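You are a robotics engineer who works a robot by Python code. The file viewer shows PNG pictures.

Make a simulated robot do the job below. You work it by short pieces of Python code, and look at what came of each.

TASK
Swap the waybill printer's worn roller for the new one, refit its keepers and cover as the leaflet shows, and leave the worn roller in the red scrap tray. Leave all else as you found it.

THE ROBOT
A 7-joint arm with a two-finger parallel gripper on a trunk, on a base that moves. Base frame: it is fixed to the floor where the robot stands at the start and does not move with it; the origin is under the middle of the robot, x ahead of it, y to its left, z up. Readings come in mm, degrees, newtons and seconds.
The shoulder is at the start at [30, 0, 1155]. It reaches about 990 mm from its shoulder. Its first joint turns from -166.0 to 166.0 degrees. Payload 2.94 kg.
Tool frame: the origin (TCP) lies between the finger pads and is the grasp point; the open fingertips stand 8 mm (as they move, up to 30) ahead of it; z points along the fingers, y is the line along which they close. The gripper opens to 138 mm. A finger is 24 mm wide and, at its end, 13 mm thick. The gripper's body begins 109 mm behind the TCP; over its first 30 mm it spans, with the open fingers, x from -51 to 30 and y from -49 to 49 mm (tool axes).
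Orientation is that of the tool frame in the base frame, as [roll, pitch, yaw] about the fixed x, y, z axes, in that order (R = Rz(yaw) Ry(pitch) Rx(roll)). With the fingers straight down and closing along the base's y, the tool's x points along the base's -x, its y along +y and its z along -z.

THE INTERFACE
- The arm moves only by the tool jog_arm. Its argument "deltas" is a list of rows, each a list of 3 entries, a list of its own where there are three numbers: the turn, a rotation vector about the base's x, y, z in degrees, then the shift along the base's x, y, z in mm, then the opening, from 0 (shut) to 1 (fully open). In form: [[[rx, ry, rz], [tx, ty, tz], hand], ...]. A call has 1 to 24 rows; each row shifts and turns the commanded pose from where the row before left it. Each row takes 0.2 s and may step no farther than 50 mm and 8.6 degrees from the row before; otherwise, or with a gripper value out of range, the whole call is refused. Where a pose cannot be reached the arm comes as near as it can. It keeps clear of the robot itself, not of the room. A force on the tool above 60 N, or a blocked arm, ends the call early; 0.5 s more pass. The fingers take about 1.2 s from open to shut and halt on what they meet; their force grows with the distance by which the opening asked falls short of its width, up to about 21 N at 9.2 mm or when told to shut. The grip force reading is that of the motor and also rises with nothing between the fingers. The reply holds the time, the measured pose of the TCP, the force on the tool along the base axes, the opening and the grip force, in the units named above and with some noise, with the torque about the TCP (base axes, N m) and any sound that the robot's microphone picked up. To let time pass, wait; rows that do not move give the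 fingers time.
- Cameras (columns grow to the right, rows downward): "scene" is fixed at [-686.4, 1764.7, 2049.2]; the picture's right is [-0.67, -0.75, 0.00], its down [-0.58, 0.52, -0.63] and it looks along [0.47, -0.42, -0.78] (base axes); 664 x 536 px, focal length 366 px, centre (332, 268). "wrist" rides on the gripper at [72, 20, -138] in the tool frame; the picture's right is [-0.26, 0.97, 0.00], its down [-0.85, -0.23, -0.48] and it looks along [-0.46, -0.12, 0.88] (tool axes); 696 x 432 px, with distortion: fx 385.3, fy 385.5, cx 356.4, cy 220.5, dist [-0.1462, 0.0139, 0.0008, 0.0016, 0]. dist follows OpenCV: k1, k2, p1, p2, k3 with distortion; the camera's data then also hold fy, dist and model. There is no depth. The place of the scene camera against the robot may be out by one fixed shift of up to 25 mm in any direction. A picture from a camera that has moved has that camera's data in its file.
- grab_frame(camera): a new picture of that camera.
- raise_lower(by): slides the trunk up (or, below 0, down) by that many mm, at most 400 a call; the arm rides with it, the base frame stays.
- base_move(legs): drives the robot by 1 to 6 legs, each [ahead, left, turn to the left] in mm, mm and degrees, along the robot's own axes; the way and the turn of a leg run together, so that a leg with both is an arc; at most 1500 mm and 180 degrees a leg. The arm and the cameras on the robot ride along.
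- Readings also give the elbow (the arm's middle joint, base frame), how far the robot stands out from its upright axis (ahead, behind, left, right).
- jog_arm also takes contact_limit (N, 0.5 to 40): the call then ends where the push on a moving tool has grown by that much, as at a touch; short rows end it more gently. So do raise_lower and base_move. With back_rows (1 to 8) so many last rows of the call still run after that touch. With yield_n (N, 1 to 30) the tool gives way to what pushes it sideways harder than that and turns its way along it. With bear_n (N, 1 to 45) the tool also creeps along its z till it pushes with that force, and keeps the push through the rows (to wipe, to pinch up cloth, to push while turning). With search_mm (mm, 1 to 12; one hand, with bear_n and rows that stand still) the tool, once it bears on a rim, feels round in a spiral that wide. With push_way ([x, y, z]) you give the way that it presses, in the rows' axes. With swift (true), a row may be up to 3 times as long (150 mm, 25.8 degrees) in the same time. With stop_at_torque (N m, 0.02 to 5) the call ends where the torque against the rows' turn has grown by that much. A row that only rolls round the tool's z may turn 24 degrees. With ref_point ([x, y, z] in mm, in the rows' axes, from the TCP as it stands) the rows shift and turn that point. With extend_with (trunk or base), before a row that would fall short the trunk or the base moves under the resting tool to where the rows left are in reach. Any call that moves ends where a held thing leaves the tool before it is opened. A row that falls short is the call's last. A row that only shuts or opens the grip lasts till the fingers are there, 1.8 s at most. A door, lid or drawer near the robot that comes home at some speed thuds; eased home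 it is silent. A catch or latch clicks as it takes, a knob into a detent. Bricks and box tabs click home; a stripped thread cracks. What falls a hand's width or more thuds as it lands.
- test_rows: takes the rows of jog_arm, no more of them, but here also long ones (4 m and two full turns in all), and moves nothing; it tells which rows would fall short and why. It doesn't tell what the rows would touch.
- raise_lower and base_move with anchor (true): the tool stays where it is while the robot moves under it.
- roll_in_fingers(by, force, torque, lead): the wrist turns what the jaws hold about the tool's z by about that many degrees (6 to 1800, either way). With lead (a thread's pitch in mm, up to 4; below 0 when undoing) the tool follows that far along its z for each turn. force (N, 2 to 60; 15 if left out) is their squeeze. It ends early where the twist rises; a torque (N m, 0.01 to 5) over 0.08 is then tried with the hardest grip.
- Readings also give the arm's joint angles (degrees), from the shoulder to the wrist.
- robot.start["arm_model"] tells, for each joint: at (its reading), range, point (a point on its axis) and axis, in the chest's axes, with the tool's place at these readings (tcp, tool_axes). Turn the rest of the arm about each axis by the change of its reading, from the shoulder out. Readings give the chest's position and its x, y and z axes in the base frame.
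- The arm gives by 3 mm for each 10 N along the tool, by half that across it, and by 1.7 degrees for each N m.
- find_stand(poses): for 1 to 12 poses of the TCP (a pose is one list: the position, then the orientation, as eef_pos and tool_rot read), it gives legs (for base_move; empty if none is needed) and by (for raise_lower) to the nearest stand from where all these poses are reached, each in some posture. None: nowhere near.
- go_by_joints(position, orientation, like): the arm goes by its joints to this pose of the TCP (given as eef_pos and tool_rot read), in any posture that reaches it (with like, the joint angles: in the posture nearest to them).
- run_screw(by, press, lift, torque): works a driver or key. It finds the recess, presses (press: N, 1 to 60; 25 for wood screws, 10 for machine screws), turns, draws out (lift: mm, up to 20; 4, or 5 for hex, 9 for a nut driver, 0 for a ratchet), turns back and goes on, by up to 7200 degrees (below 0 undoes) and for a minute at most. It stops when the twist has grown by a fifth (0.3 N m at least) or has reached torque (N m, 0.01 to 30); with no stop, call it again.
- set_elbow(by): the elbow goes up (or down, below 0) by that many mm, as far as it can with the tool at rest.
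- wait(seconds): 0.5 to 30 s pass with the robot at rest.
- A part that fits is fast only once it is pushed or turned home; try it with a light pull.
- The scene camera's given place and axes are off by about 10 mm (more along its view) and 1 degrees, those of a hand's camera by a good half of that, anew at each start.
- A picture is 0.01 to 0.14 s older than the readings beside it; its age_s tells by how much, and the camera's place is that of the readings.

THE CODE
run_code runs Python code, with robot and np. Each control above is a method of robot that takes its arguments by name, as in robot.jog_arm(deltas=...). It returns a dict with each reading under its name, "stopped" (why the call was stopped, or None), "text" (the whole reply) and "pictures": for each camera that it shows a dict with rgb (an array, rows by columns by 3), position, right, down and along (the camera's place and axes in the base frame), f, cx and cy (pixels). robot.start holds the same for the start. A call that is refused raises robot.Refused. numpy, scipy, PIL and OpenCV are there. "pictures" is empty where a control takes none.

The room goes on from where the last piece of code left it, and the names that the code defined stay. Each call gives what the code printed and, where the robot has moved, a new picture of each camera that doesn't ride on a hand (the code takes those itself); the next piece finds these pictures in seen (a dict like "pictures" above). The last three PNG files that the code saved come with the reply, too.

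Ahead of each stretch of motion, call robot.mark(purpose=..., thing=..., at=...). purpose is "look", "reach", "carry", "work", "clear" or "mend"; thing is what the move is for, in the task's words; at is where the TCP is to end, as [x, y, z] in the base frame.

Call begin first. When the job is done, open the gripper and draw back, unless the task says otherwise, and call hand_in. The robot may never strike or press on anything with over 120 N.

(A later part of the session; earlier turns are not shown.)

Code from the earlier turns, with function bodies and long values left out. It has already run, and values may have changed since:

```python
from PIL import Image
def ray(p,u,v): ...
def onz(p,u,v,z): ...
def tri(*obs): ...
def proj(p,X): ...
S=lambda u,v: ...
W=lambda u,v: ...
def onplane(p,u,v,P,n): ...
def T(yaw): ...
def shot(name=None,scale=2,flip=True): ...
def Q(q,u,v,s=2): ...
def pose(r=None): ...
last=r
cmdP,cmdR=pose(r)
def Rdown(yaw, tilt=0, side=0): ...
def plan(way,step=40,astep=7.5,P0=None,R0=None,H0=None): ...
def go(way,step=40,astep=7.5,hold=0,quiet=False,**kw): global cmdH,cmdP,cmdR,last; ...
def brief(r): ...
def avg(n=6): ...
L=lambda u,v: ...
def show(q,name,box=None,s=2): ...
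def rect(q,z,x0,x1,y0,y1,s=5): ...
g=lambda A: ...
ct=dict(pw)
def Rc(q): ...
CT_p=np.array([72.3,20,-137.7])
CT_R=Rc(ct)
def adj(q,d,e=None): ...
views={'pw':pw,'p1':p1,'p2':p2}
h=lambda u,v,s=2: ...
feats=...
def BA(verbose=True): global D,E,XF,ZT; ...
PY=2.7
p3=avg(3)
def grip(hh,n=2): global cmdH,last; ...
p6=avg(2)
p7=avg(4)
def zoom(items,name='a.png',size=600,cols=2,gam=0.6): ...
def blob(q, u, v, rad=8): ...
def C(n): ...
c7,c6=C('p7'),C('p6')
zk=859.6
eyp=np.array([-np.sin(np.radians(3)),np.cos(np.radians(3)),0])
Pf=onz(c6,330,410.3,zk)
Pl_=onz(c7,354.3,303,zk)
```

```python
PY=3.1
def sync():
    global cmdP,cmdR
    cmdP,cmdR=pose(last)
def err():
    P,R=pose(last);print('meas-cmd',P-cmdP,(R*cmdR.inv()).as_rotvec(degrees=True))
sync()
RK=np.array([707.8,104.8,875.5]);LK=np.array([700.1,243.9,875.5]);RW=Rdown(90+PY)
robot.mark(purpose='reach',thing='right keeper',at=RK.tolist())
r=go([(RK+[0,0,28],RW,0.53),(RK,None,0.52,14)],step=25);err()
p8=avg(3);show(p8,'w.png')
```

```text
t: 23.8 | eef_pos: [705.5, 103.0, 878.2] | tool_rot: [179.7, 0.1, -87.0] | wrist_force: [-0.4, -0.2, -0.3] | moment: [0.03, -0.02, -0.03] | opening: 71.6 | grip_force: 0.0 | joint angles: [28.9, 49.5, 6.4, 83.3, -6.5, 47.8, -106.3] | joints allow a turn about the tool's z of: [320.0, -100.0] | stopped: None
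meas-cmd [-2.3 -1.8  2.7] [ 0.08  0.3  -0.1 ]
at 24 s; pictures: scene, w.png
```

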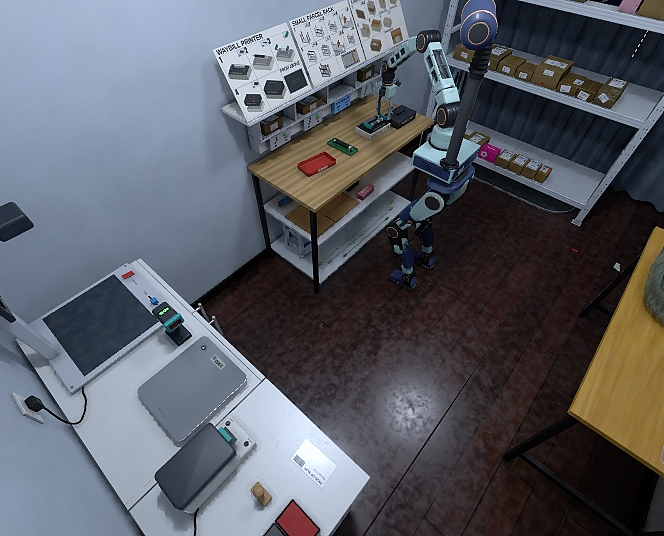

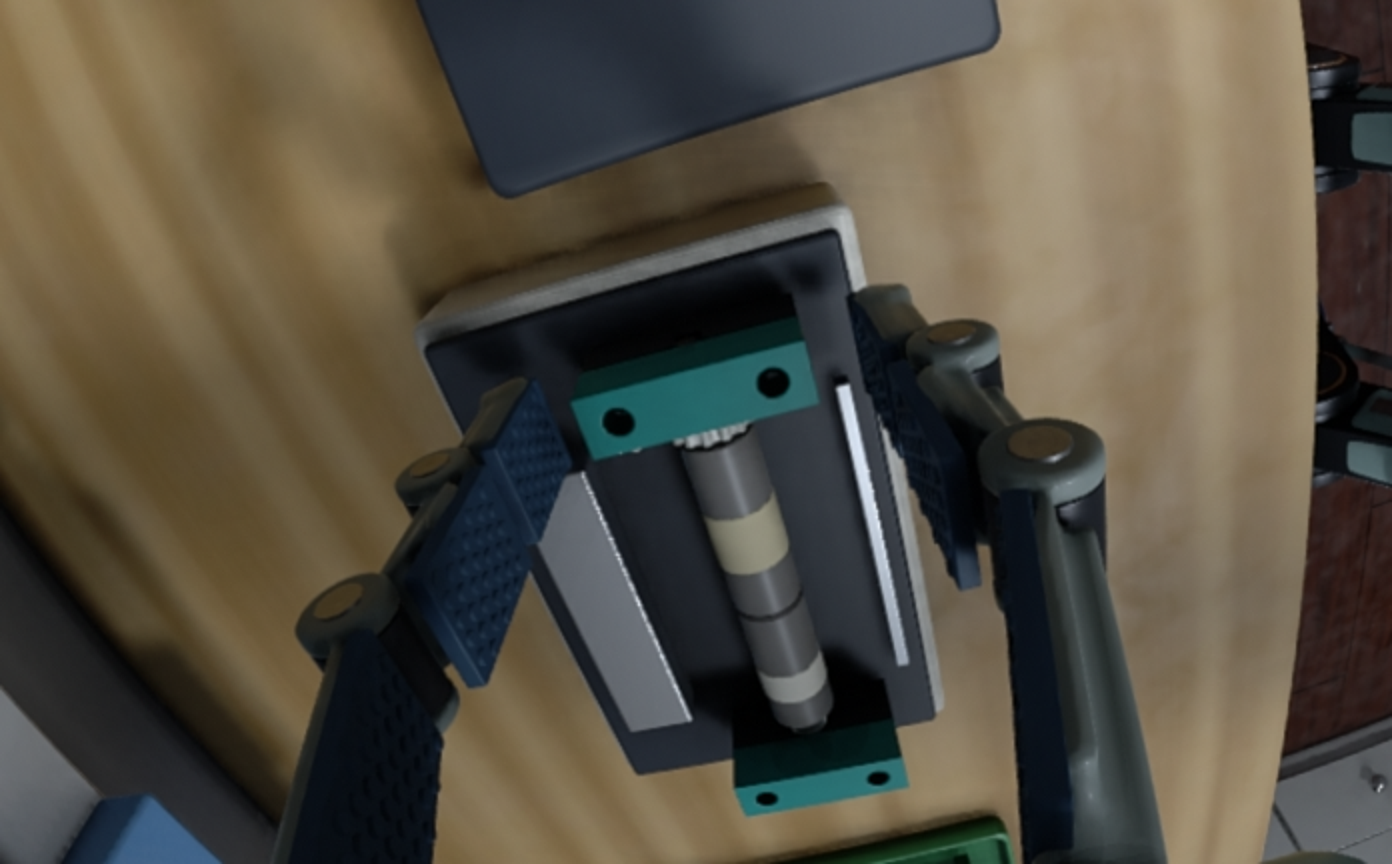

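```python
views['p8']=p8
feats['RKf']['p8']=blob(p8,309,211,11);feats['RKn']['p8']=blob(p8,386,191,11)
feats['LKf']={'p7':blob(p7,368,309,7),'p8':blob(p8,383,399,7)};feats['LKn']={'p7':blob(p7,416,298,7),'p8':blob(p8,439,389,7)}
feats['dFR']={'p7':h(453,222),'p8':h(424,347)};feats['dNR']={'p7':h(783,118),'p8':h(838,228)};feats['dFL']={'p7':h(629,623),'p8':h(638,775)}
feats['head']={'p6':(330,410),'p7':(290.5,159),'p8':h(584,472)};feats['head2']={'p7':h(675,556),'p8':h(692,720)}
BA()
def toolof(c):  # tool pose implied by a (corrected) camera
    cc=adj(ct,D);R=Rc(c)*Rc(cc).inv();return c['position']-R.apply(cc['position']),R
Pt,Rt=toolof(C('p8'));print(Pt,Rt.as_euler('xyz',degrees=True),E)
print([Rt.inv().apply(XF[k]-Pt) for k in ('RKf','RKn')])
```

```text
D [-0.28 -1.    0.07  5.5   0.2   5.21] sd [0.21 0.18 0.1  0.61 0.68 1.22] hw,og 11.721201826564217 0.13907749697401872 cost 18.785553176391666
{138.1: np.float64(7.899566224096156), 83.1: np.float64(25.31350175524196)}
cFR [783.   85.7 871.6] {'p1': [0.1, -0.1], 'p2': [0.3, -0.1], 'pw': [0.0, 0.1], 'p3': [-0.2, 0.0]}
cFL [774.6 271.9 868.9] {'p1': [-0.2, -0.2], 'p2': [-0.1, 0.2]}
cNL [653.4 264.3 869. ] {'p1': [-0.4, -0.3], 'p2': [-0.2, 0.4]}
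ribFR [728.2 136.  890.1] {'p1': [0.2, 0.1], 'p2': [0.1, -0.1]}
ribFL [724.6 214.1 887.3] {'p1': [0.4, 0.7], 'p2': [0.2, 0.2], 'p3': [0.1, -0.5]}
gFR [809.9 413.3 789.6] {'p1': [-0.5, -1.1], 'p2': [0.1, 0.4], 'p7': [-0.4, -0.7], 'p3': [-0.1, 1.1]}
gFL [800.6 488.5 793.5] {'p1': [-0.2, -0.3], 'p2': [-0.5, 0.3], 'p7': [0.3, -0.0]}
gNR [622.4 392.  783.8] {'p1': [0.0, 0.0], 'p2': [-0.2, -0.1], 'p7': [0.2, 0.0]}
tip [787.3 448.2 807. ] {'p1': [0.6, 1.3], 'p2': [0.0, -1.0], 'p7': [-0.1, 0.1], 'p3': [0.6, -0.2]}
green [661.3  94.8 802.4] {'pw': [0.0, -0.2], 'p1': [-0.0, 0.1]}
slot [661.6 112.6 852. ] {'pw': [-0.0, 0.1], 'p1': [0.0, -0.1]}
RKf [725.7 105.9 859.7] {'p6': [0.0, -0.1], 'p7': [0.0, -0.1], 'p8': [-0.0, 0.1]}
RKn [690.  103.9 859.6] {'p6': [-0.1, -0.0], 'p7': [-0.0, -0.0], 'p8': [0.1, 0.0]}
LKf [718.1 244.6 860. ] {'p7': [-0.0, 0.0], 'p8': [0.0, -0.0]}
LKn [682.4 242.5 860. ] {'p7': [-0.0, 0.0], 'p8': [0.0, -0.0]}
dFR [779.9  89.  825. ] {'p7': [-0.2, -0.0], 'p8': [0.1, 0.0]}
dNR [667.4  83.4 821.2] {'p7': [0.1, -0.0], 'p8': [-0.1, 0.0]}
dFL [769.4 265.  828. ] {'p7': [0.1, -0.0], 'p8': [-0.1, 0.0]}
head [744.3 128.  838.7] {'p6': [0.3, 0.1], 'p7': [-0.1, 0.4], 'p8': [-0.1, -0.4]}
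head2 [738.5 226.7 839.2] {'p7': [-0.2, 0.0], 'p8': [0.2, -0.0]}
{(138.1, 0): [-0.1, -0.1], (138.1, 1): [0.2, 0.3], (138.1, 2): [0.4, -0.0], (138.1, 3): [-0.1, -0.0], (83.1, 0): [0.1, 0.1], (83.1, 1): [-0.0, 0.4], (83.1, 2): [-0.4, -0.1], (83.1, 3): [0.0, -0.6]}
[706.32 103.72 879.89] [179.91   0.27 -87.04] {'pw': array([ 0.04, -0.14, -0.04,  0.8 , -0.13,  1.63]), 'p1': array([-0.01,  0.04,  0.03, -0.02,  0.03, -0.16]), 'p2': array([ 0.05, -0.02, -0.05,  0.06,  0.3 ,  0.08]), 'p3': array([ 0.01, -0.01,  0.04, -0.06, -0.15,  0.07]), 'p6': array([ 0.01,  0.01,  0.01, -0.09,  0.05,  0.01]), 'p7': array([-0.04, -0.02, -0.02,  0.27, -0.12, -0.  ]), 'p8': array([-0.01,  0.02,  0.01, -0.18, -0.06, -0.12])}
[array([ -1.11, -19.51,  20.2 ]), array([-0.92, 16.25, 20.36])]
at 24 s; pictures: none, as the robot has not moved
```

```python
def tp(q=None):
    q=q or shot();R=Rc(q)*CT_R.inv();return np.array(q['position'])-R.apply(CT_p),R
for n in ('p2','p3','p6','p7','p8'): P_,R_=tp(views[n]);print(n,P_,R_.as_euler('xyz',degrees=True))
def sync():
    global cmdP,cmdR
    cmdP,cmdR=tp()
def err():
    P,R=tp();print('tool',P,'meas-cmd',P-cmdP,(R*cmdR.inv()).as_rotvec(degrees=True))
sync()
RK=np.array([707.85,104.9,875.3])
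r=go([(RK,RW,0.48)],quiet=True)
r=grip(0,2);err();RKgrip=tp()
p9=avg(3);show(p9,'w.png')
```

```text
p2 [700.1  172.87 965.3 ] [179.99   0.24 -86.82]
p3 [719.58 177.96 904.14] [179.83   0.39 -87.04]
p6 [689.86 -42.   874.77] [179.7    0.53 -86.89]
p7 [700.85 126.16 942.69] [-179.99    0.07  -87.51]
p8 [706.56 103.81 880.04] [179.93   0.29 -87.05]
t: 25.2 | eef_pos: [707.4, 103.0, 875.2] | tool_rot: [-179.9, -0.2, -86.5] | wrist_force: [3.7, 0.0, 0.5] | mean force: [1.88, 0.27, -0.12] | moment: [-0.09, -0.09, -0.02] | opening: 54.1 | grip_force: 20.7 | joint angles: [28.8, 49.8, 6.4, 83.6, -6.8, 46.8, -106.5] | joints allow a turn about the tool's z of: [320.0, -100.0] | stopped: None
tool [709.51 104.77 876.39] meas-cmd [ 1.66 -0.13  1.09] [ 0.08 -0.31  0.39]
at 25 s; pictures: scene, w.png
```

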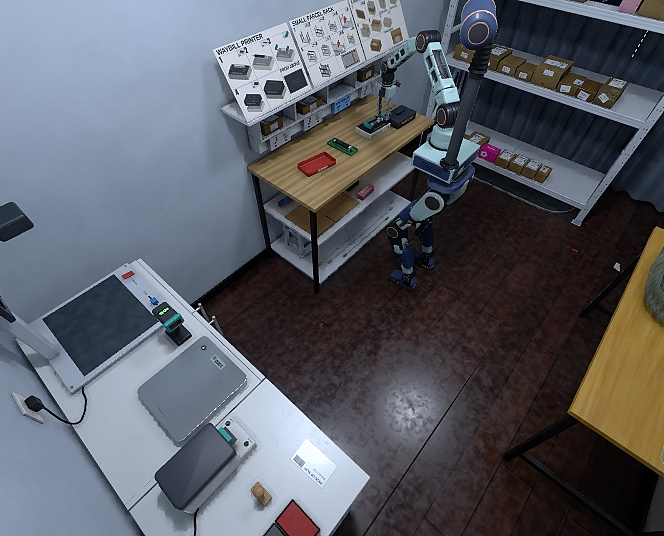

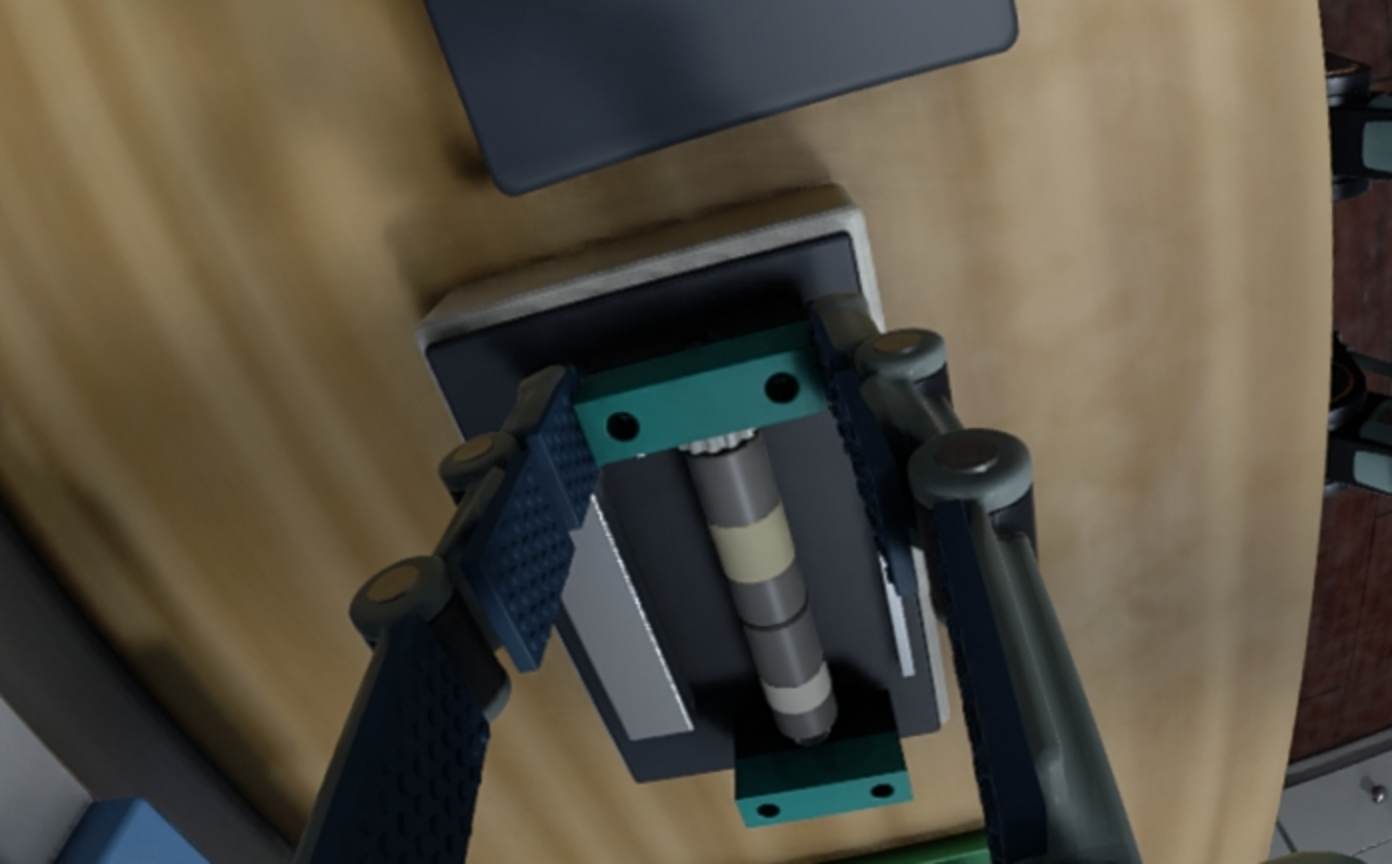

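```python
robot.mark(purpose='work',thing='right keeper',at=(RK+[0,0,18]).tolist())
r=go([(RK+[0.5,0,18],None,0,3)],hold=2,contact_limit=25);err()
p10=avg(3);show(p10,'w.png')
```

```text
t: 27.1 | eef_pos: [707.7, 103.8, 892.4] | tool_rot: [-180.0, 0.0, -86.6] | wrist_force: [0.6, 0.0, 0.2] | mean force: [0.43, -0.08, 0.25] | moment: [0.02, 0.03, 0.01] | opening: 54.1 | grip_force: 19.9 | joint angles: [29.1, 48.2, 6.8, 83.5, -6.6, 48.7, -106.7] | joints allow a turn about the tool's z of: [320.0, -100.0] | heard: pop | stopped: None
tool [708.07 103.56 892.35] meas-cmd [-0.28 -1.34 -0.95] [ 0.11 -0.02  0.42]
at 27 s; pictures: scene, w.png
```

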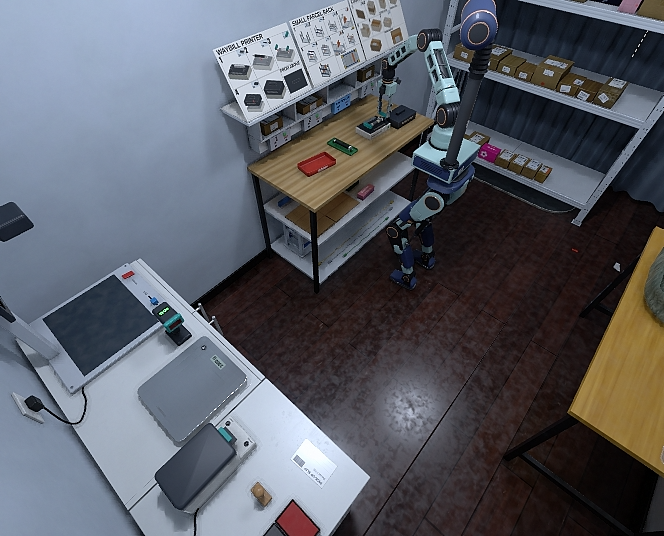

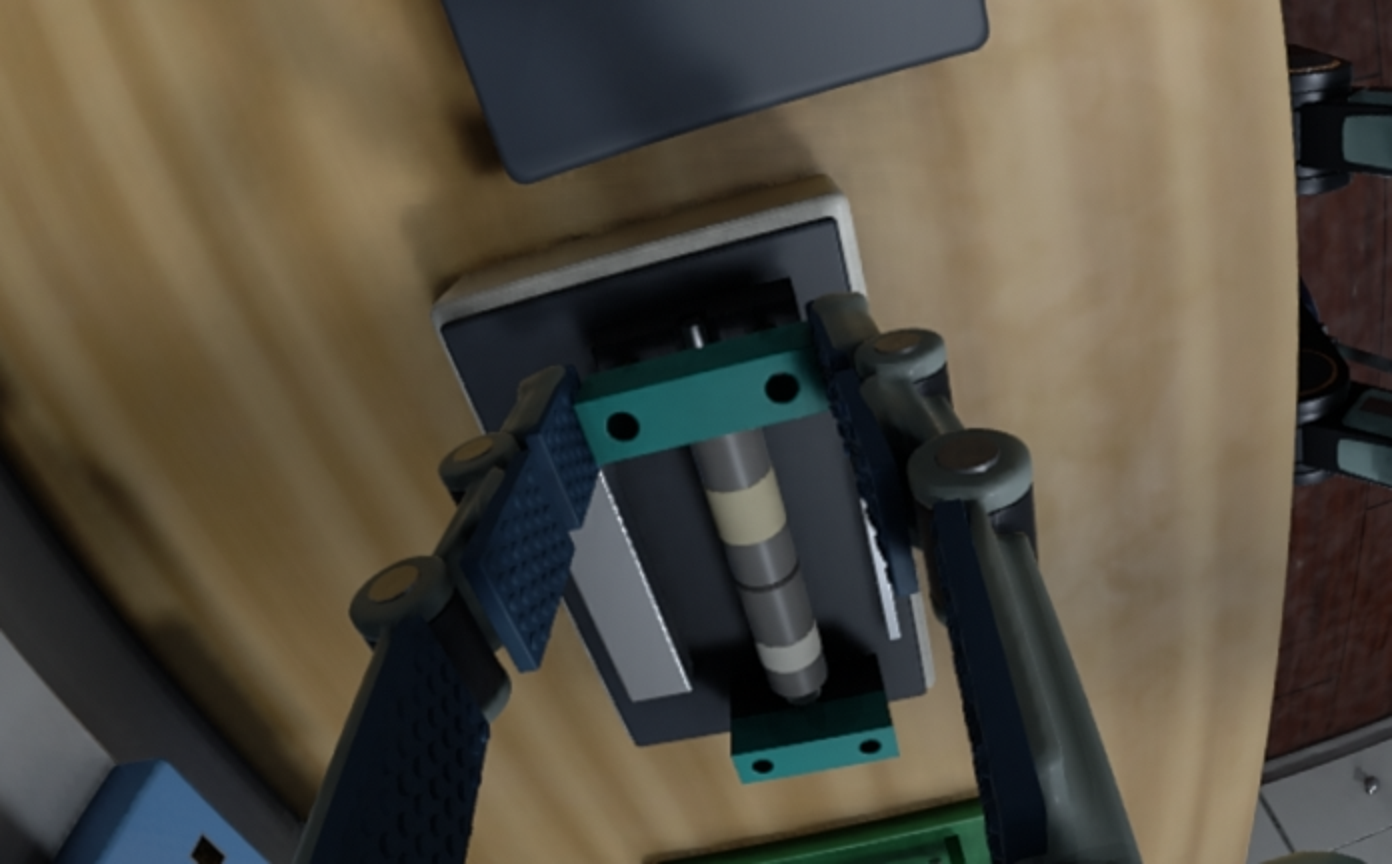

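```python
RKt=np.array([582,110,818.])
robot.mark(purpose='carry',thing='right keeper',at=RKt.tolist())
r=go([([700,105,903],None,0,15),([600,109,898],None,0,30),([584,110,875],None,0,28),([582,110,830],None,0,23)])
if not r['stopped']:
    r=go([([582,110,806],None,0,2)],contact_limit=3);err()
p11=avg(3);show(p11,'w.png')
```

```text
t: 29.9 | eef_pos: [579.7, 107.7, 827.2] | tool_rot: [-180.0, -0.1, -86.6] | wrist_force: [-0.7, 1.2, -0.6] | moment: [-0.02, -0.05, 0.0] | opening: 54.1 | grip_force: 20.9 | joint angles: [32.5, 42.5, 4.5, 110.9, -6.7, 26.8, -109.8] | joints allow a turn about the tool's z of: [340.0, -110.0] | stopped: None
t: 32.5 | eef_pos: [580.4, 109.6, 811.0] | tool_rot: [-180.0, -0.1, -86.6] | wrist_force: [0.0, 0.0, 0.4] | moment: [0.0, -0.02, -0.01] | opening: 54.1 | grip_force: 20.5 | joint angles: [32.3, 44.6, 4.3, 110.7, -7.0, 24.9, -109.5] | joints allow a turn about the tool's z of: [340.0, -110.0] | stopped in row 10: the force on the tool changed by as much as was asked; the commanded pose now lies on the row's line, as far along as the tool got | stopped: stopped in row 10: the force on the tool changed by as much as was asked; the commanded pose now lies on the row's line, as far along as the tool got
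tool [580.09 109.14 811.72] meas-cmd [-0.31 -0.46  0.72] [0.28 0.06 0.21]
at 32 s; pictures: scene, w.png
```

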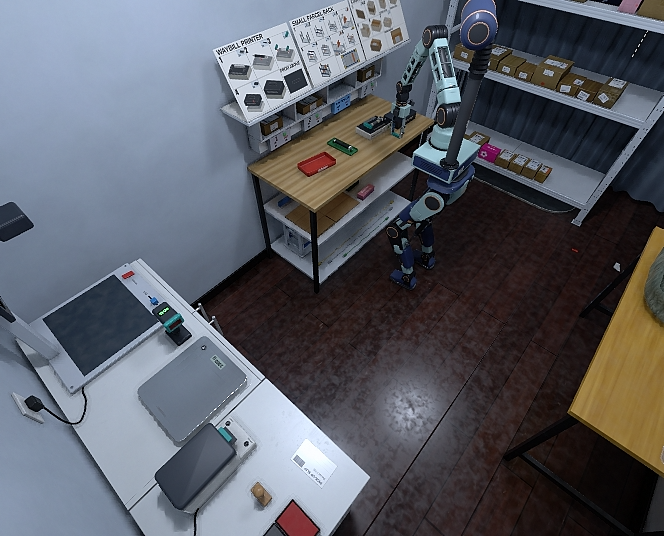

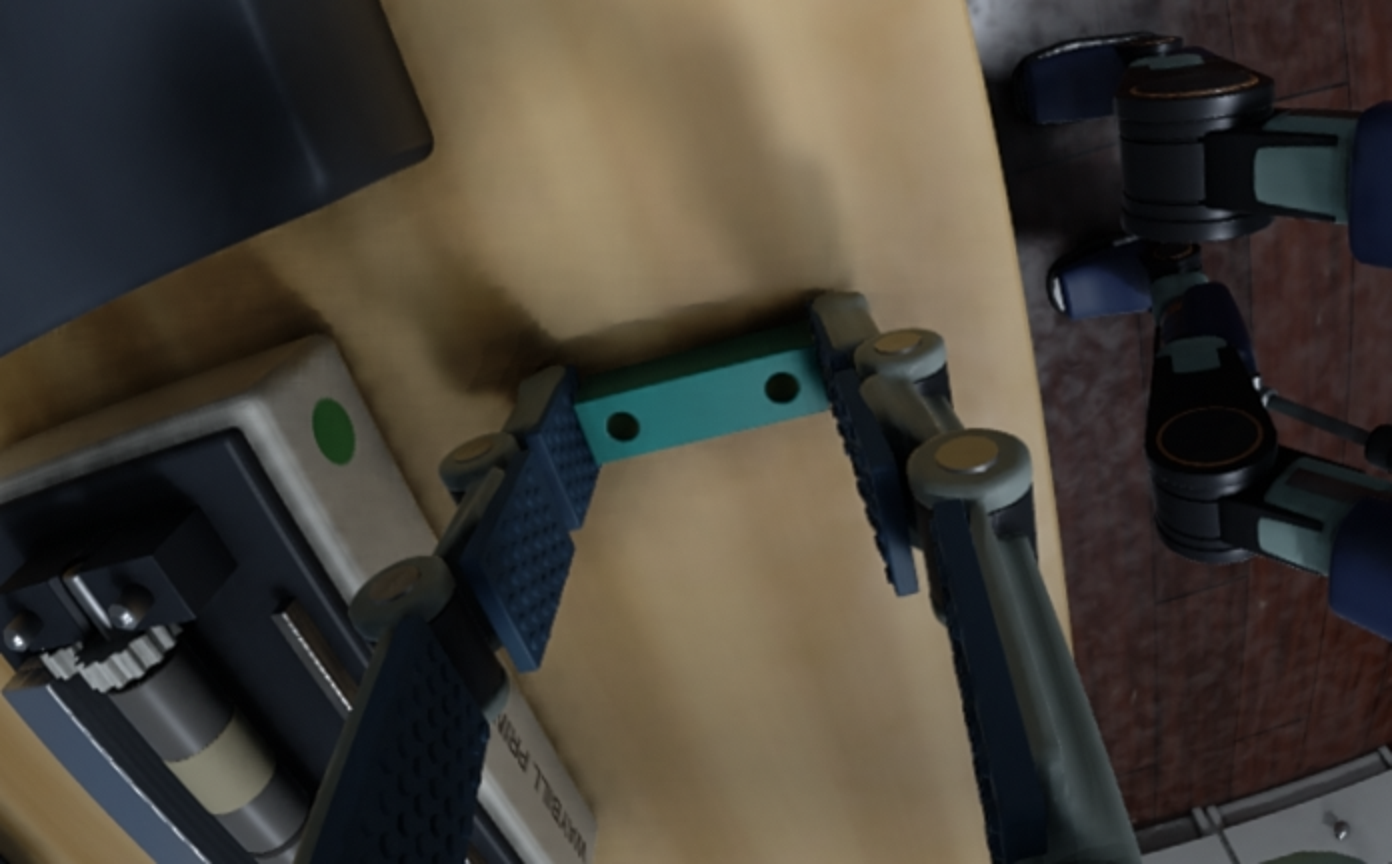

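```python
RKt,RKtR=tp();sync();views['p11']=p11
robot.mark(purpose='clear',thing='right keeper',at=[584,115,880])
r=grip(0.52,1)
LK=np.array([700.2,243.6,875.3])
r=go([(RKt+[0,0,25],None,0.52,25),([590,125,885],None,0.52)],quiet=True)
robot.mark(purpose='reach',thing='left keeper',at=LK.tolist())
r=go([([630,175,910],RW,0.52),(LK+[-8,-8,34],RW,0.52),(LK+[0,0,20],RW,0.52)],step=35,hold=1);err()
p12=avg(3);show(p12,'w.png')
```

```text
t: 33.0 | eef_pos: [580.4, 109.6, 811.0] | tool_rot: [-180.0, -0.1, -86.6] | wrist_force: [-0.3, -0.4, -0.6] | mean force: [0.24, -0.03, 0.12] | moment: [0.0, 0.0, 0.01] | opening: 71.2 | grip_force: 0.2 | joint angles: [32.3, 44.6, 4.3, 110.7, -7.0, 24.9, -109.5] | joints allow a turn about the tool's z of: [340.0, -110.0] | stopped: None
t: 35.7 | eef_pos: [701.2, 245.3, 893.6] | tool_rot: [-179.9, -0.5, -87.1] | wrist_force: [0.6, -0.3, -0.3] | moment: [-0.01, -0.03, 0.02] | opening: 71.2 | grip_force: 0.1 | joint angles: [14.8, 43.7, 6.4, 92.0, -7.0, 44.5, -91.1] | joints allow a turn about the tool's z of: [310.0, -120.0] | stopped: None
tool [702.57 245.36 895.48] meas-cmd [2.37 1.76 0.18] [-0.37 -0.16 -0.1 ]
at 36 s; pictures: scene, w.png
```

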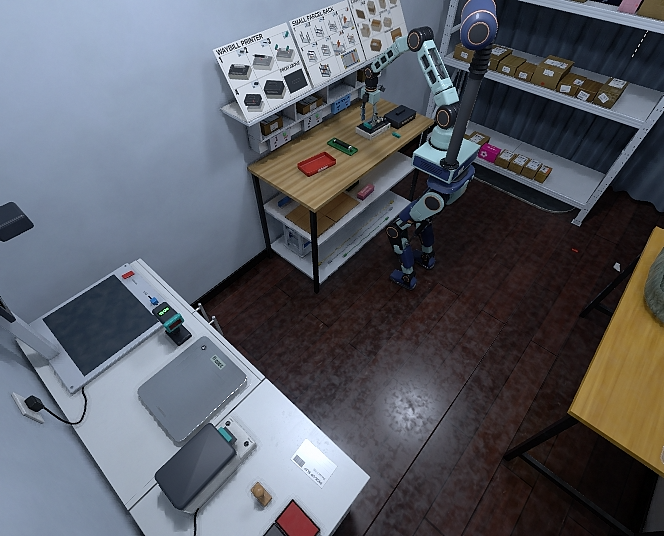

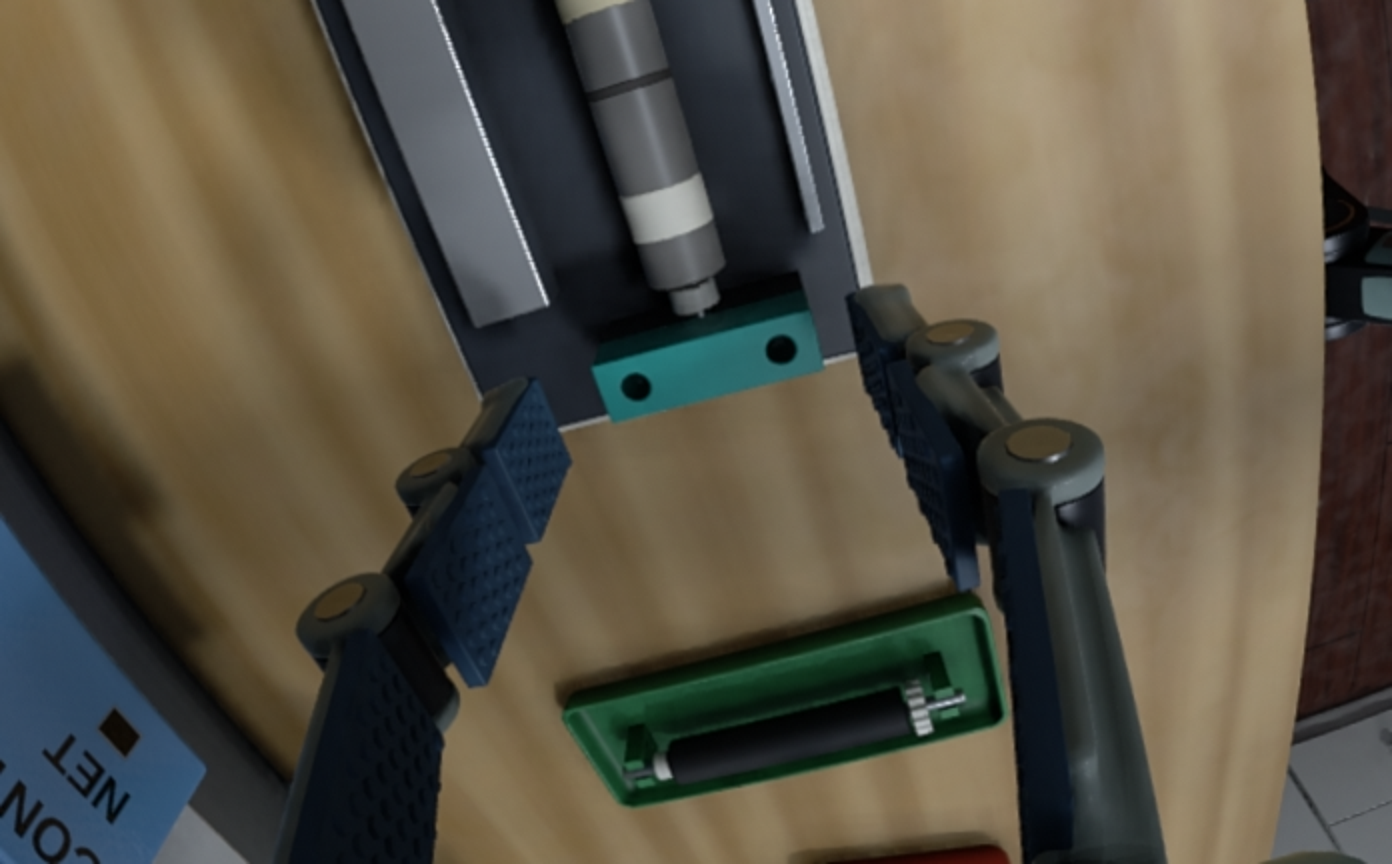

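```python
views['p12']=p12
feats['LKf']['p12']=blob(p12,318,193,10);feats['LKn']['p12']=blob(p12,390,174,10)
feats['head2']['p12']=h(549,303)
BA(False);print(XF['LKf'],XF['LKn'],XF['RKf'],XF['RKn'],E['p12'])
def holes_tool(uf,un,sp=35.8):
    c=adj(ct,D);o,d1=ray(c,*uf);o,d2=ray(c,*un)
    a1=d1/d1[2];a2=d2/d2[2];t=sp/np.linalg.norm(a1-a2);A=o+a1*t;B=o+a2*t
    return (A+B)/2,np.degrees(np.arctan2((A-B)[0],(B-A)[1]))
print('RK in grip',holes_tool(blob(p9,311,213,11),blob(p9,390,193,11)),holes_tool(blob(p10,311,213,11),blob(p10,390,193,11)))
print('p8',holes_tool(feats['RKf']['p8'],feats['RKn']['p8']))
m,yw=holes_tool(feats['LKf']['p12'],feats['LKn']['p12']);print('LK',m,yw)
P_,R_=tp();print(P_+R_.apply(m))
```

```text
D [-0.34 -1.05  0.13  5.66  0.04  5.19] sd [0.2  0.18 0.09 0.59 0.66 1.22] hw,og 11.724197115813894 0.15119404241848847 cost 21.13728828873381
{138.1: np.float64(7.896204458349448), 83.1: np.float64(25.30240723032045)}
[718.81 246.39 858.77] [682.81 244.4  858.6 ] [725.94 106.03 859.59] [690.21 104.03 859.47] [-0.02  0.04  0.01 -0.49 -0.13 -0.13]
RK in grip (array([-0.31,  0.28, 15.54]), np.float64(0.22501261808285916)) (array([-0.29,  0.32, 15.48]), np.float64(0.29782920445608013))
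p8 (array([-1.11, -1.68, 20.57]), np.float64(-0.32325663615236866))
LK [ 0.    1.33 35.25] -0.22324742293277383
[701.34 245.06 860.22]
at 36 s; pictures: none, as the robot has not moved
```

```python
d=Rdown(90+PY).apply(m-[-0.2,0,15.7])
r=go([(cmdP+d,None,0.5,10)],quiet=True)
r=grip(0,2);err();LKgrip=tp();LKcmd=cmdP.copy()
p13=avg(3)
print(holes_tool(blob(p13,311,213,11),blob(p13,390,193,11)))
if 52<r['opening']<56:
    robot.mark(purpose='work',thing='left keeper',at=(cmdP+[0,0,18]).tolist())
    r=go([(cmdP+[0,0,18],None,0,3)],contact_limit=25);err()
p14=avg(3);show(p14,'w.png')
```

```text
t: 37.6 | eef_pos: [698.8, 244.0, 876.7] | tool_rot: [-179.9, -0.5, -87.1] | wrist_force: [-0.1, 0.2, 2.9] | mean force: [0.08, 0.14, 0.64] | moment: [-0.01, 0.03, 0.02] | opening: 54.0 | grip_force: 20.6 | joint angles: [14.7, 45.4, 6.3, 92.3, -7.3, 42.4, -91.0] | joints allow a turn about the tool's z of: [310.0, -120.0] | stopped: None
tool [700.17 244.33 878.04] meas-cmd [1.29 1.   2.29] [-0.34 -0.24 -0.11]
(array([ 0.37,  0.42, 16.53]), np.float64(-0.3606467554357564))
t: 39.2 | eef_pos: [698.1, 243.4, 894.3] | tool_rot: [-179.9, -0.5, -87.1] | wrist_force: [0.5, 0.2, 0.3] | moment: [-0.04, -0.02, 0.01] | opening: 54.0 | grip_force: 21.3 | joint angles: [15.1, 43.5, 6.6, 92.5, -7.2, 44.1, -91.2] | joints allow a turn about the tool's z of: [310.0, -120.0] | heard: pop | stopped: None
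tool [699.45 244.07 893.61] meas-cmd [ 0.57  0.74 -0.14] [-0.45 -0.29 -0.07]
at 39 s; pictures: scene, w.png
```

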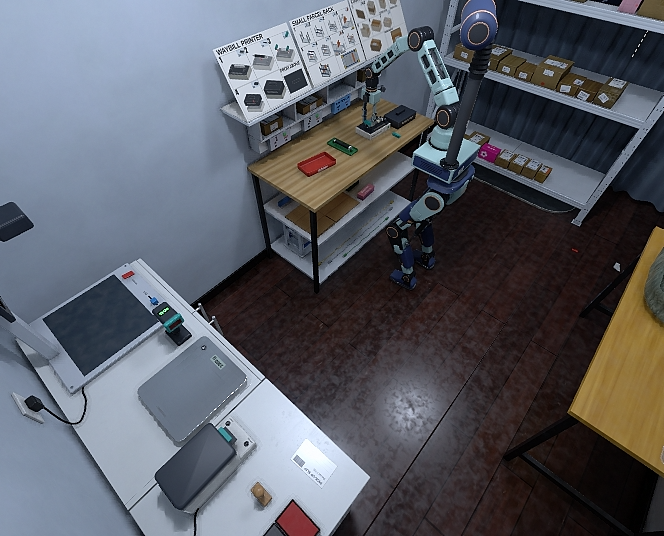

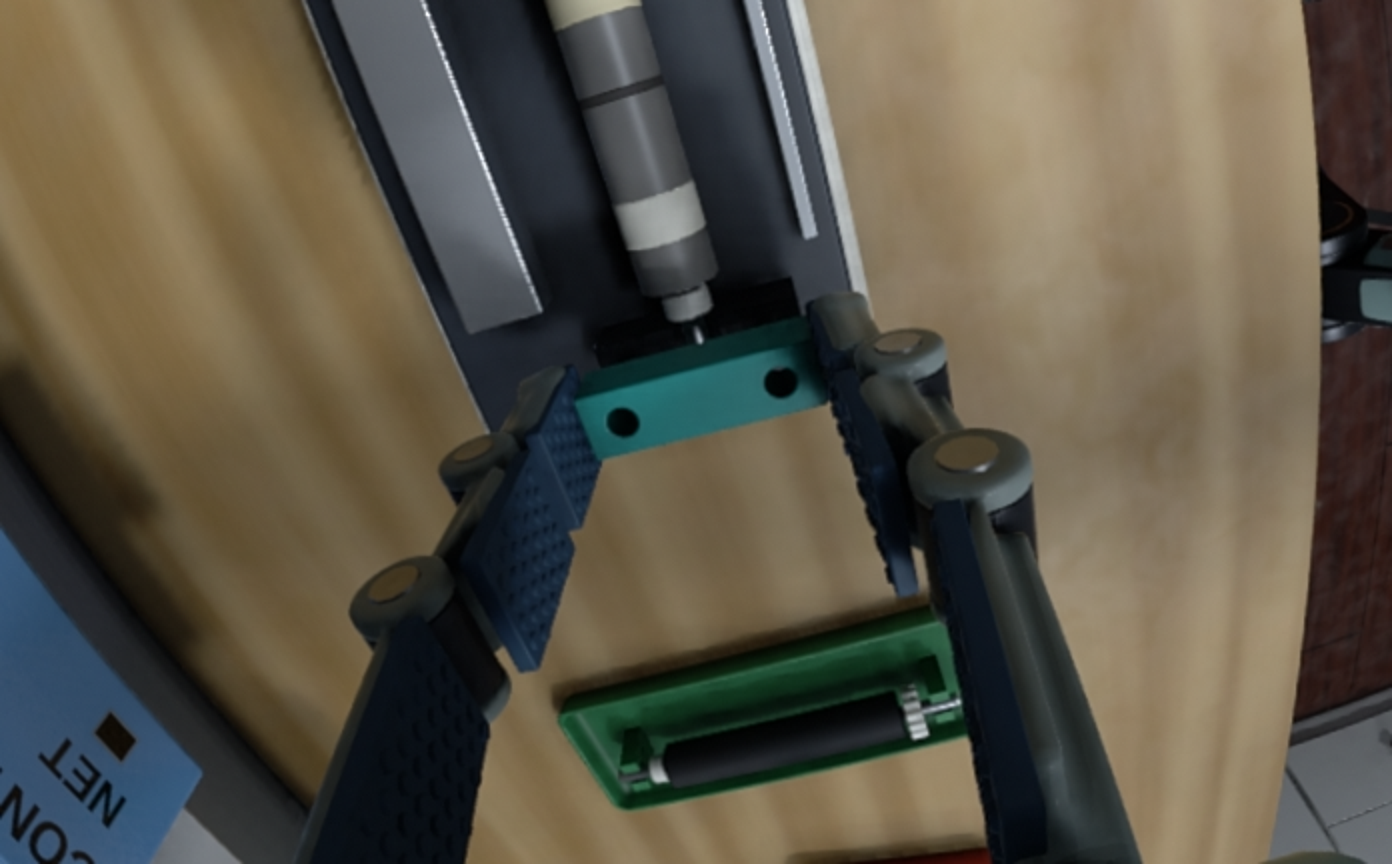

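```python
robot.mark(purpose='carry',thing='left keeper',at=[574,240,812])
r=go([([692,243,903],None,0,15),([594,241,898],None,0,30),([576,240,872],None,0,28),([574,240,820],None,0,26)])
if not r['stopped']:
    r=go([([574,240,804],None,0,2)],contact_limit=3);err()
    p15=avg(3);LKt,LKtR=tp()
    show(p15,'w0.png')
    print(holes_tool(blob(p15,311,212,11),blob(p15,390,191,11)))
```

```text
t: 41.6 | eef_pos: [573.3, 239.6, 821.2] | tool_rot: [179.9, -0.5, -87.1] | wrist_force: [-0.3, 0.2, -0.6] | moment: [-0.01, -0.02, 0.0] | opening: 54.0 | grip_force: 21.1 | joint angles: [15.1, 40.6, 3.9, 118.3, -8.5, 21.5, -90.2] | joints allow a turn about the tool's z of: [330.0, -130.0] | stopped: None
t: 43.1 | eef_pos: [574.2, 241.0, 812.0] | tool_rot: [-179.8, -0.2, -87.0] | wrist_force: [0.6, 0.5, 0.2] | moment: [-0.03, 0.02, 0.0] | opening: 54.0 | grip_force: 20.7 | joint angles: [15.6, 41.5, 4.2, 118.5, -8.6, 20.1, -90.4] | joints allow a turn about the tool's z of: [330.0, -130.0] | stopped in row 5: the force on the tool changed by as much as was asked; the commanded pose now lies on the row's line, as far along as the tool got | stopped: stopped in row 5: the force on the tool changed by as much as was asked; the commanded pose now lies on the row's line, as far along as the tool got
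tool [574.01 241.19 813.8 ] meas-cmd [-0.19  0.19  1.8 ] [ 0.09  0.09 -0.02]
(array([ 0.19,  0.27, 16.92]), np.float64(-0.3102793161621899))
at 43 s; pictures: scene, w0.png
```

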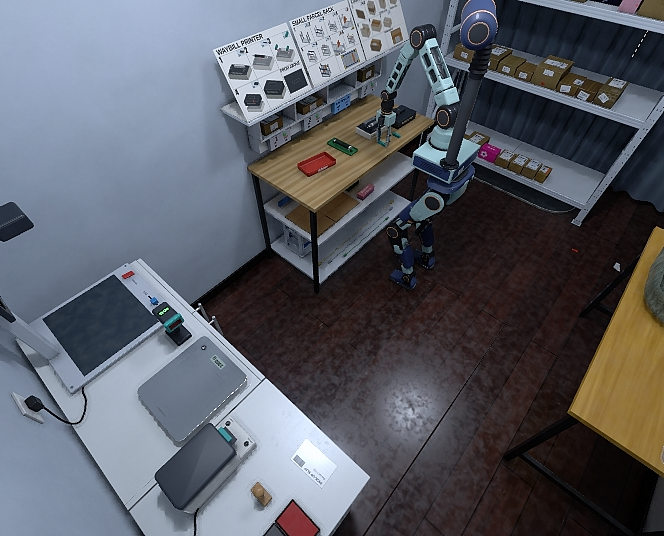

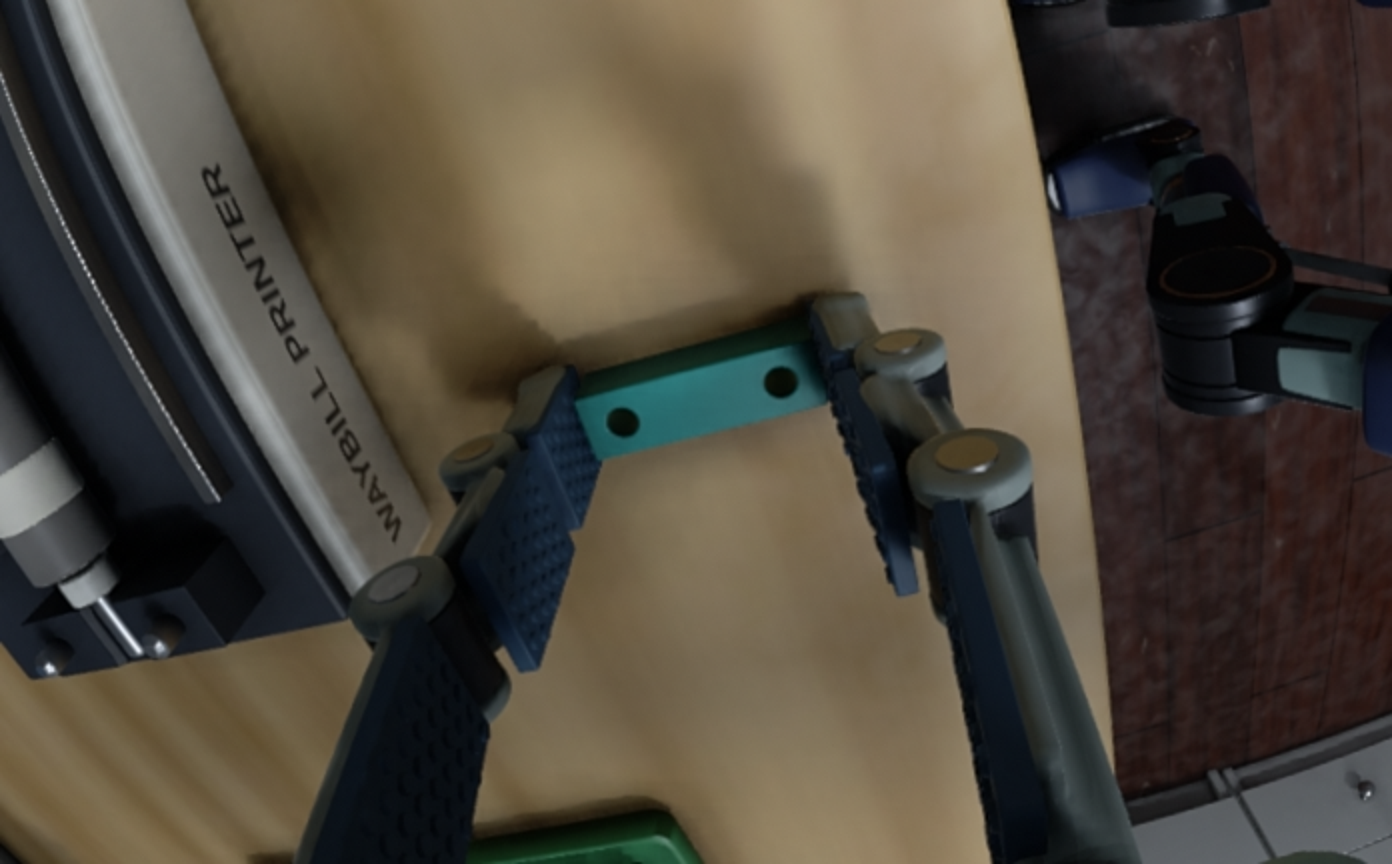

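```python
views['p15']=p15;sync()
robot.mark(purpose='clear',thing='left keeper',at=[580,236,880])
r=grip(0.52,1)
r=go([(cmdP+[0,0,25],None,0.52,25),([584,232,885],None,0.48)],quiet=True)
WR=np.array([704.1,175,861.])
robot.mark(purpose='reach',thing='worn roller',at=WR.tolist())
r=go([([630,208,908],RW,0.4),([696,180,906],RW,0.28),([704.1,175,892],RW,0.26)],step=35,hold=1);err()
p16=avg(4);show(p16,'w.png')
```

```text
t: 43.7 | eef_pos: [574.1, 241.0, 812.0] | tool_rot: [-179.9, -0.2, -87.0] | wrist_force: [0.2, 1.0, 0.3] | mean force: [0.21, 0.22, -0.21] | moment: [0.0, -0.02, -0.02] | opening: 71.0 | grip_force: 0.1 | joint angles: [15.6, 41.5, 4.2, 118.5, -8.6, 20.1, -90.4] | joints allow a turn about the tool's z of: [330.0, -130.0] | stopped: None
t: 46.4 | eef_pos: [703.4, 174.7, 893.3] | tool_rot: [-179.9, -0.3, -87.0] | wrist_force: [-0.1, -0.5, -0.1] | moment: [-0.04, 0.01, -0.03] | opening: 35.6 | grip_force: 0.0 | joint angles: [22.8, 45.4, 7.5, 88.9, -7.9, 46.1, -98.0] | joints allow a turn about the tool's z of: [320.0, -110.0] | stopped: None
tool [702.87 174.91 893.22] meas-cmd [-1.23 -0.09  1.22] [-0.14 -0.   -0.08]
at 46 s; pictures: scene, w.png
```

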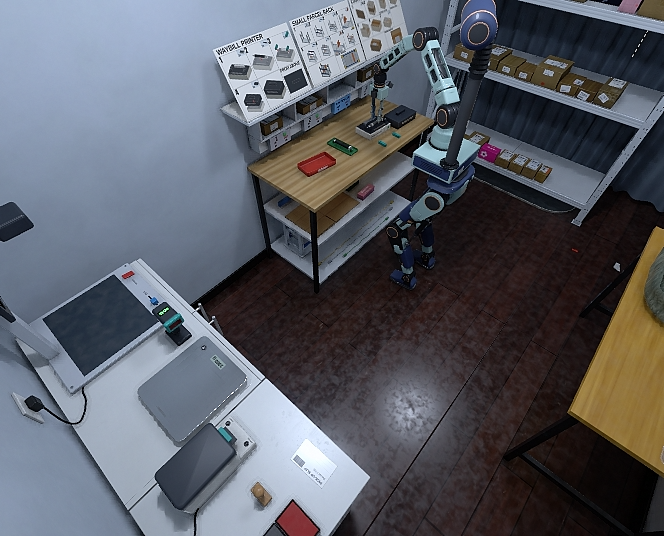

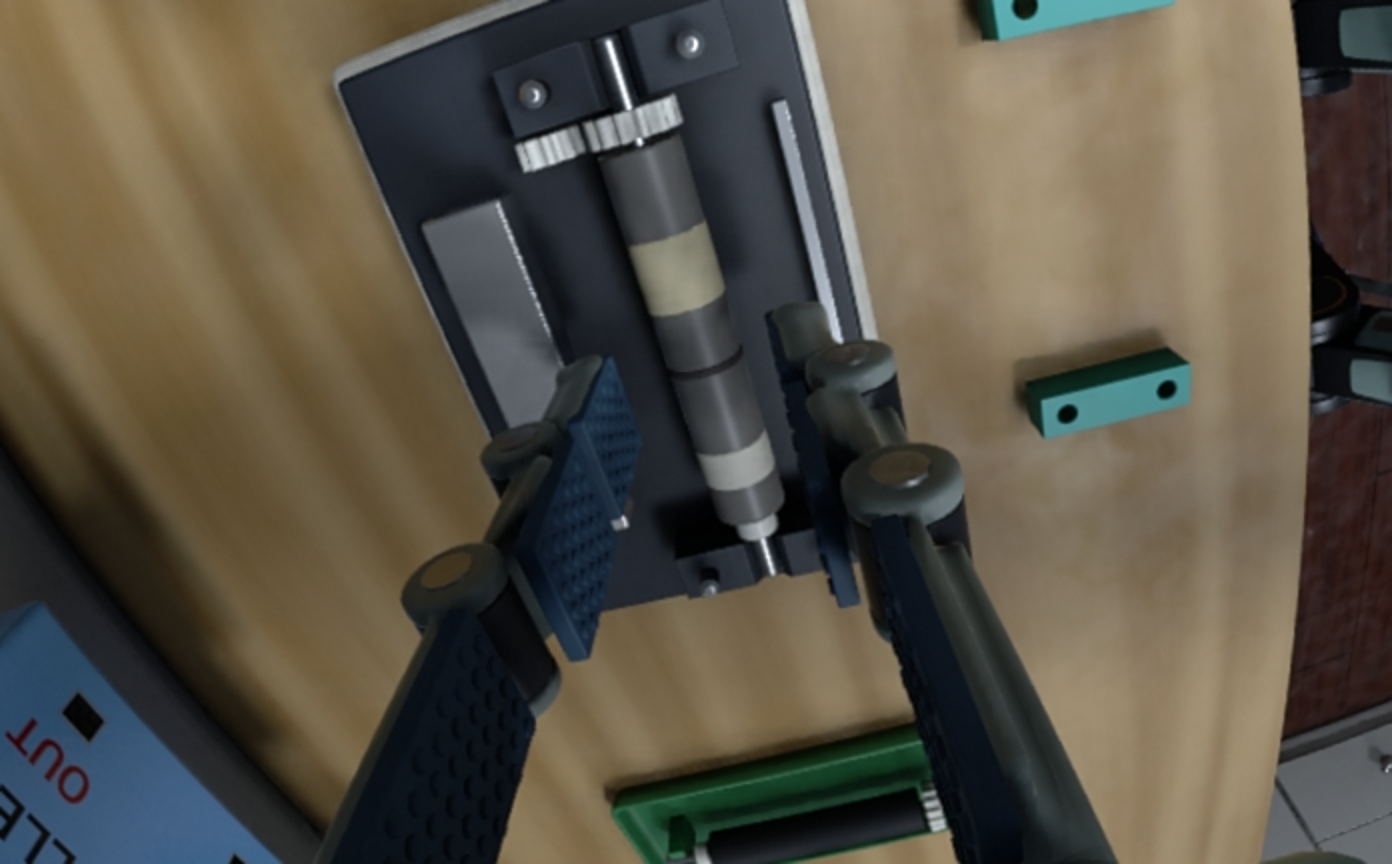

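```python
views['p16']=p16
feats['dFR']['p16']=h(338,83);feats['head']['p16']=h(499,200)
feats['pRf']={'p16':h(533,95),'p11':h(18,637)};feats['pRn']={'p16':h(688,43),'p11':h(123,616)}
feats['pLf']={'p16':h(709,590),'p15':h(48,667)}
feats['green']['p11']=h(333,431)
BA(False);print({k:XF[k] for k in ('pRf','pRn','pLf','green')},E['p16'])
c16=C('p16')
from PIL import ImageDraw
def rectgrid(q,z,x0,x1,y0,y1,s=6,gam=.55):
    I=Image.fromarray((255*(rect(q,z,x0,x1,y0,y1,s)/255.)**gam).astype(np.uint8));d=ImageDraw.Draw(I)
    for y in range(y0,y1,10): d.line([((y1-y)*s,0),((y1-y)*s,10)],fill='yellow');d.text(((y1-y)*s-8,10),str(y),fill='yellow')
    for x in range(x0,x1,10): d.line([(0,(x1-x)*s),(10,(x1-x)*s)],fill='yellow');d.text((12,(x1-x)*s-5),str(x),fill='yellow')
    return I
rectgrid(c16,841,660,750,80,270,8).save('a.png')
zoom([(p16,305,50,140),(p16,375,270,100),(p11,60,300,120),(p15,65,295,130)],'b.png',gam=.45)
```

```text
D [-0.21 -1.01  0.12  5.54  0.39  4.74] sd [0.16 0.17 0.08 0.57 0.58 1.2 ] hw,og 11.7534677545304 0.319253549195989 cost 24.293497788055564
{138.1: np.float64(7.90657531993843), 83.1: np.float64(25.506612194453986)}
{'pRf': array([725.94, 106.12, 848.28]), 'pRn': array([690.12, 103.89, 848.86]), 'pLf': array([718.16, 246.29, 849.98]), 'green': array([660.22,  95.17, 802.13])} [-0.   -0.03 -0.01  0.29 -0.03  0.05]
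0 origin 235 -20 scale 4.285714285714286
1 origin 325 220 scale 6.0
2 origin 0 240 scale 5.0
3 origin 0 230 scale 4.615384615384615
at 46 s; pictures: a.png, b.png
```

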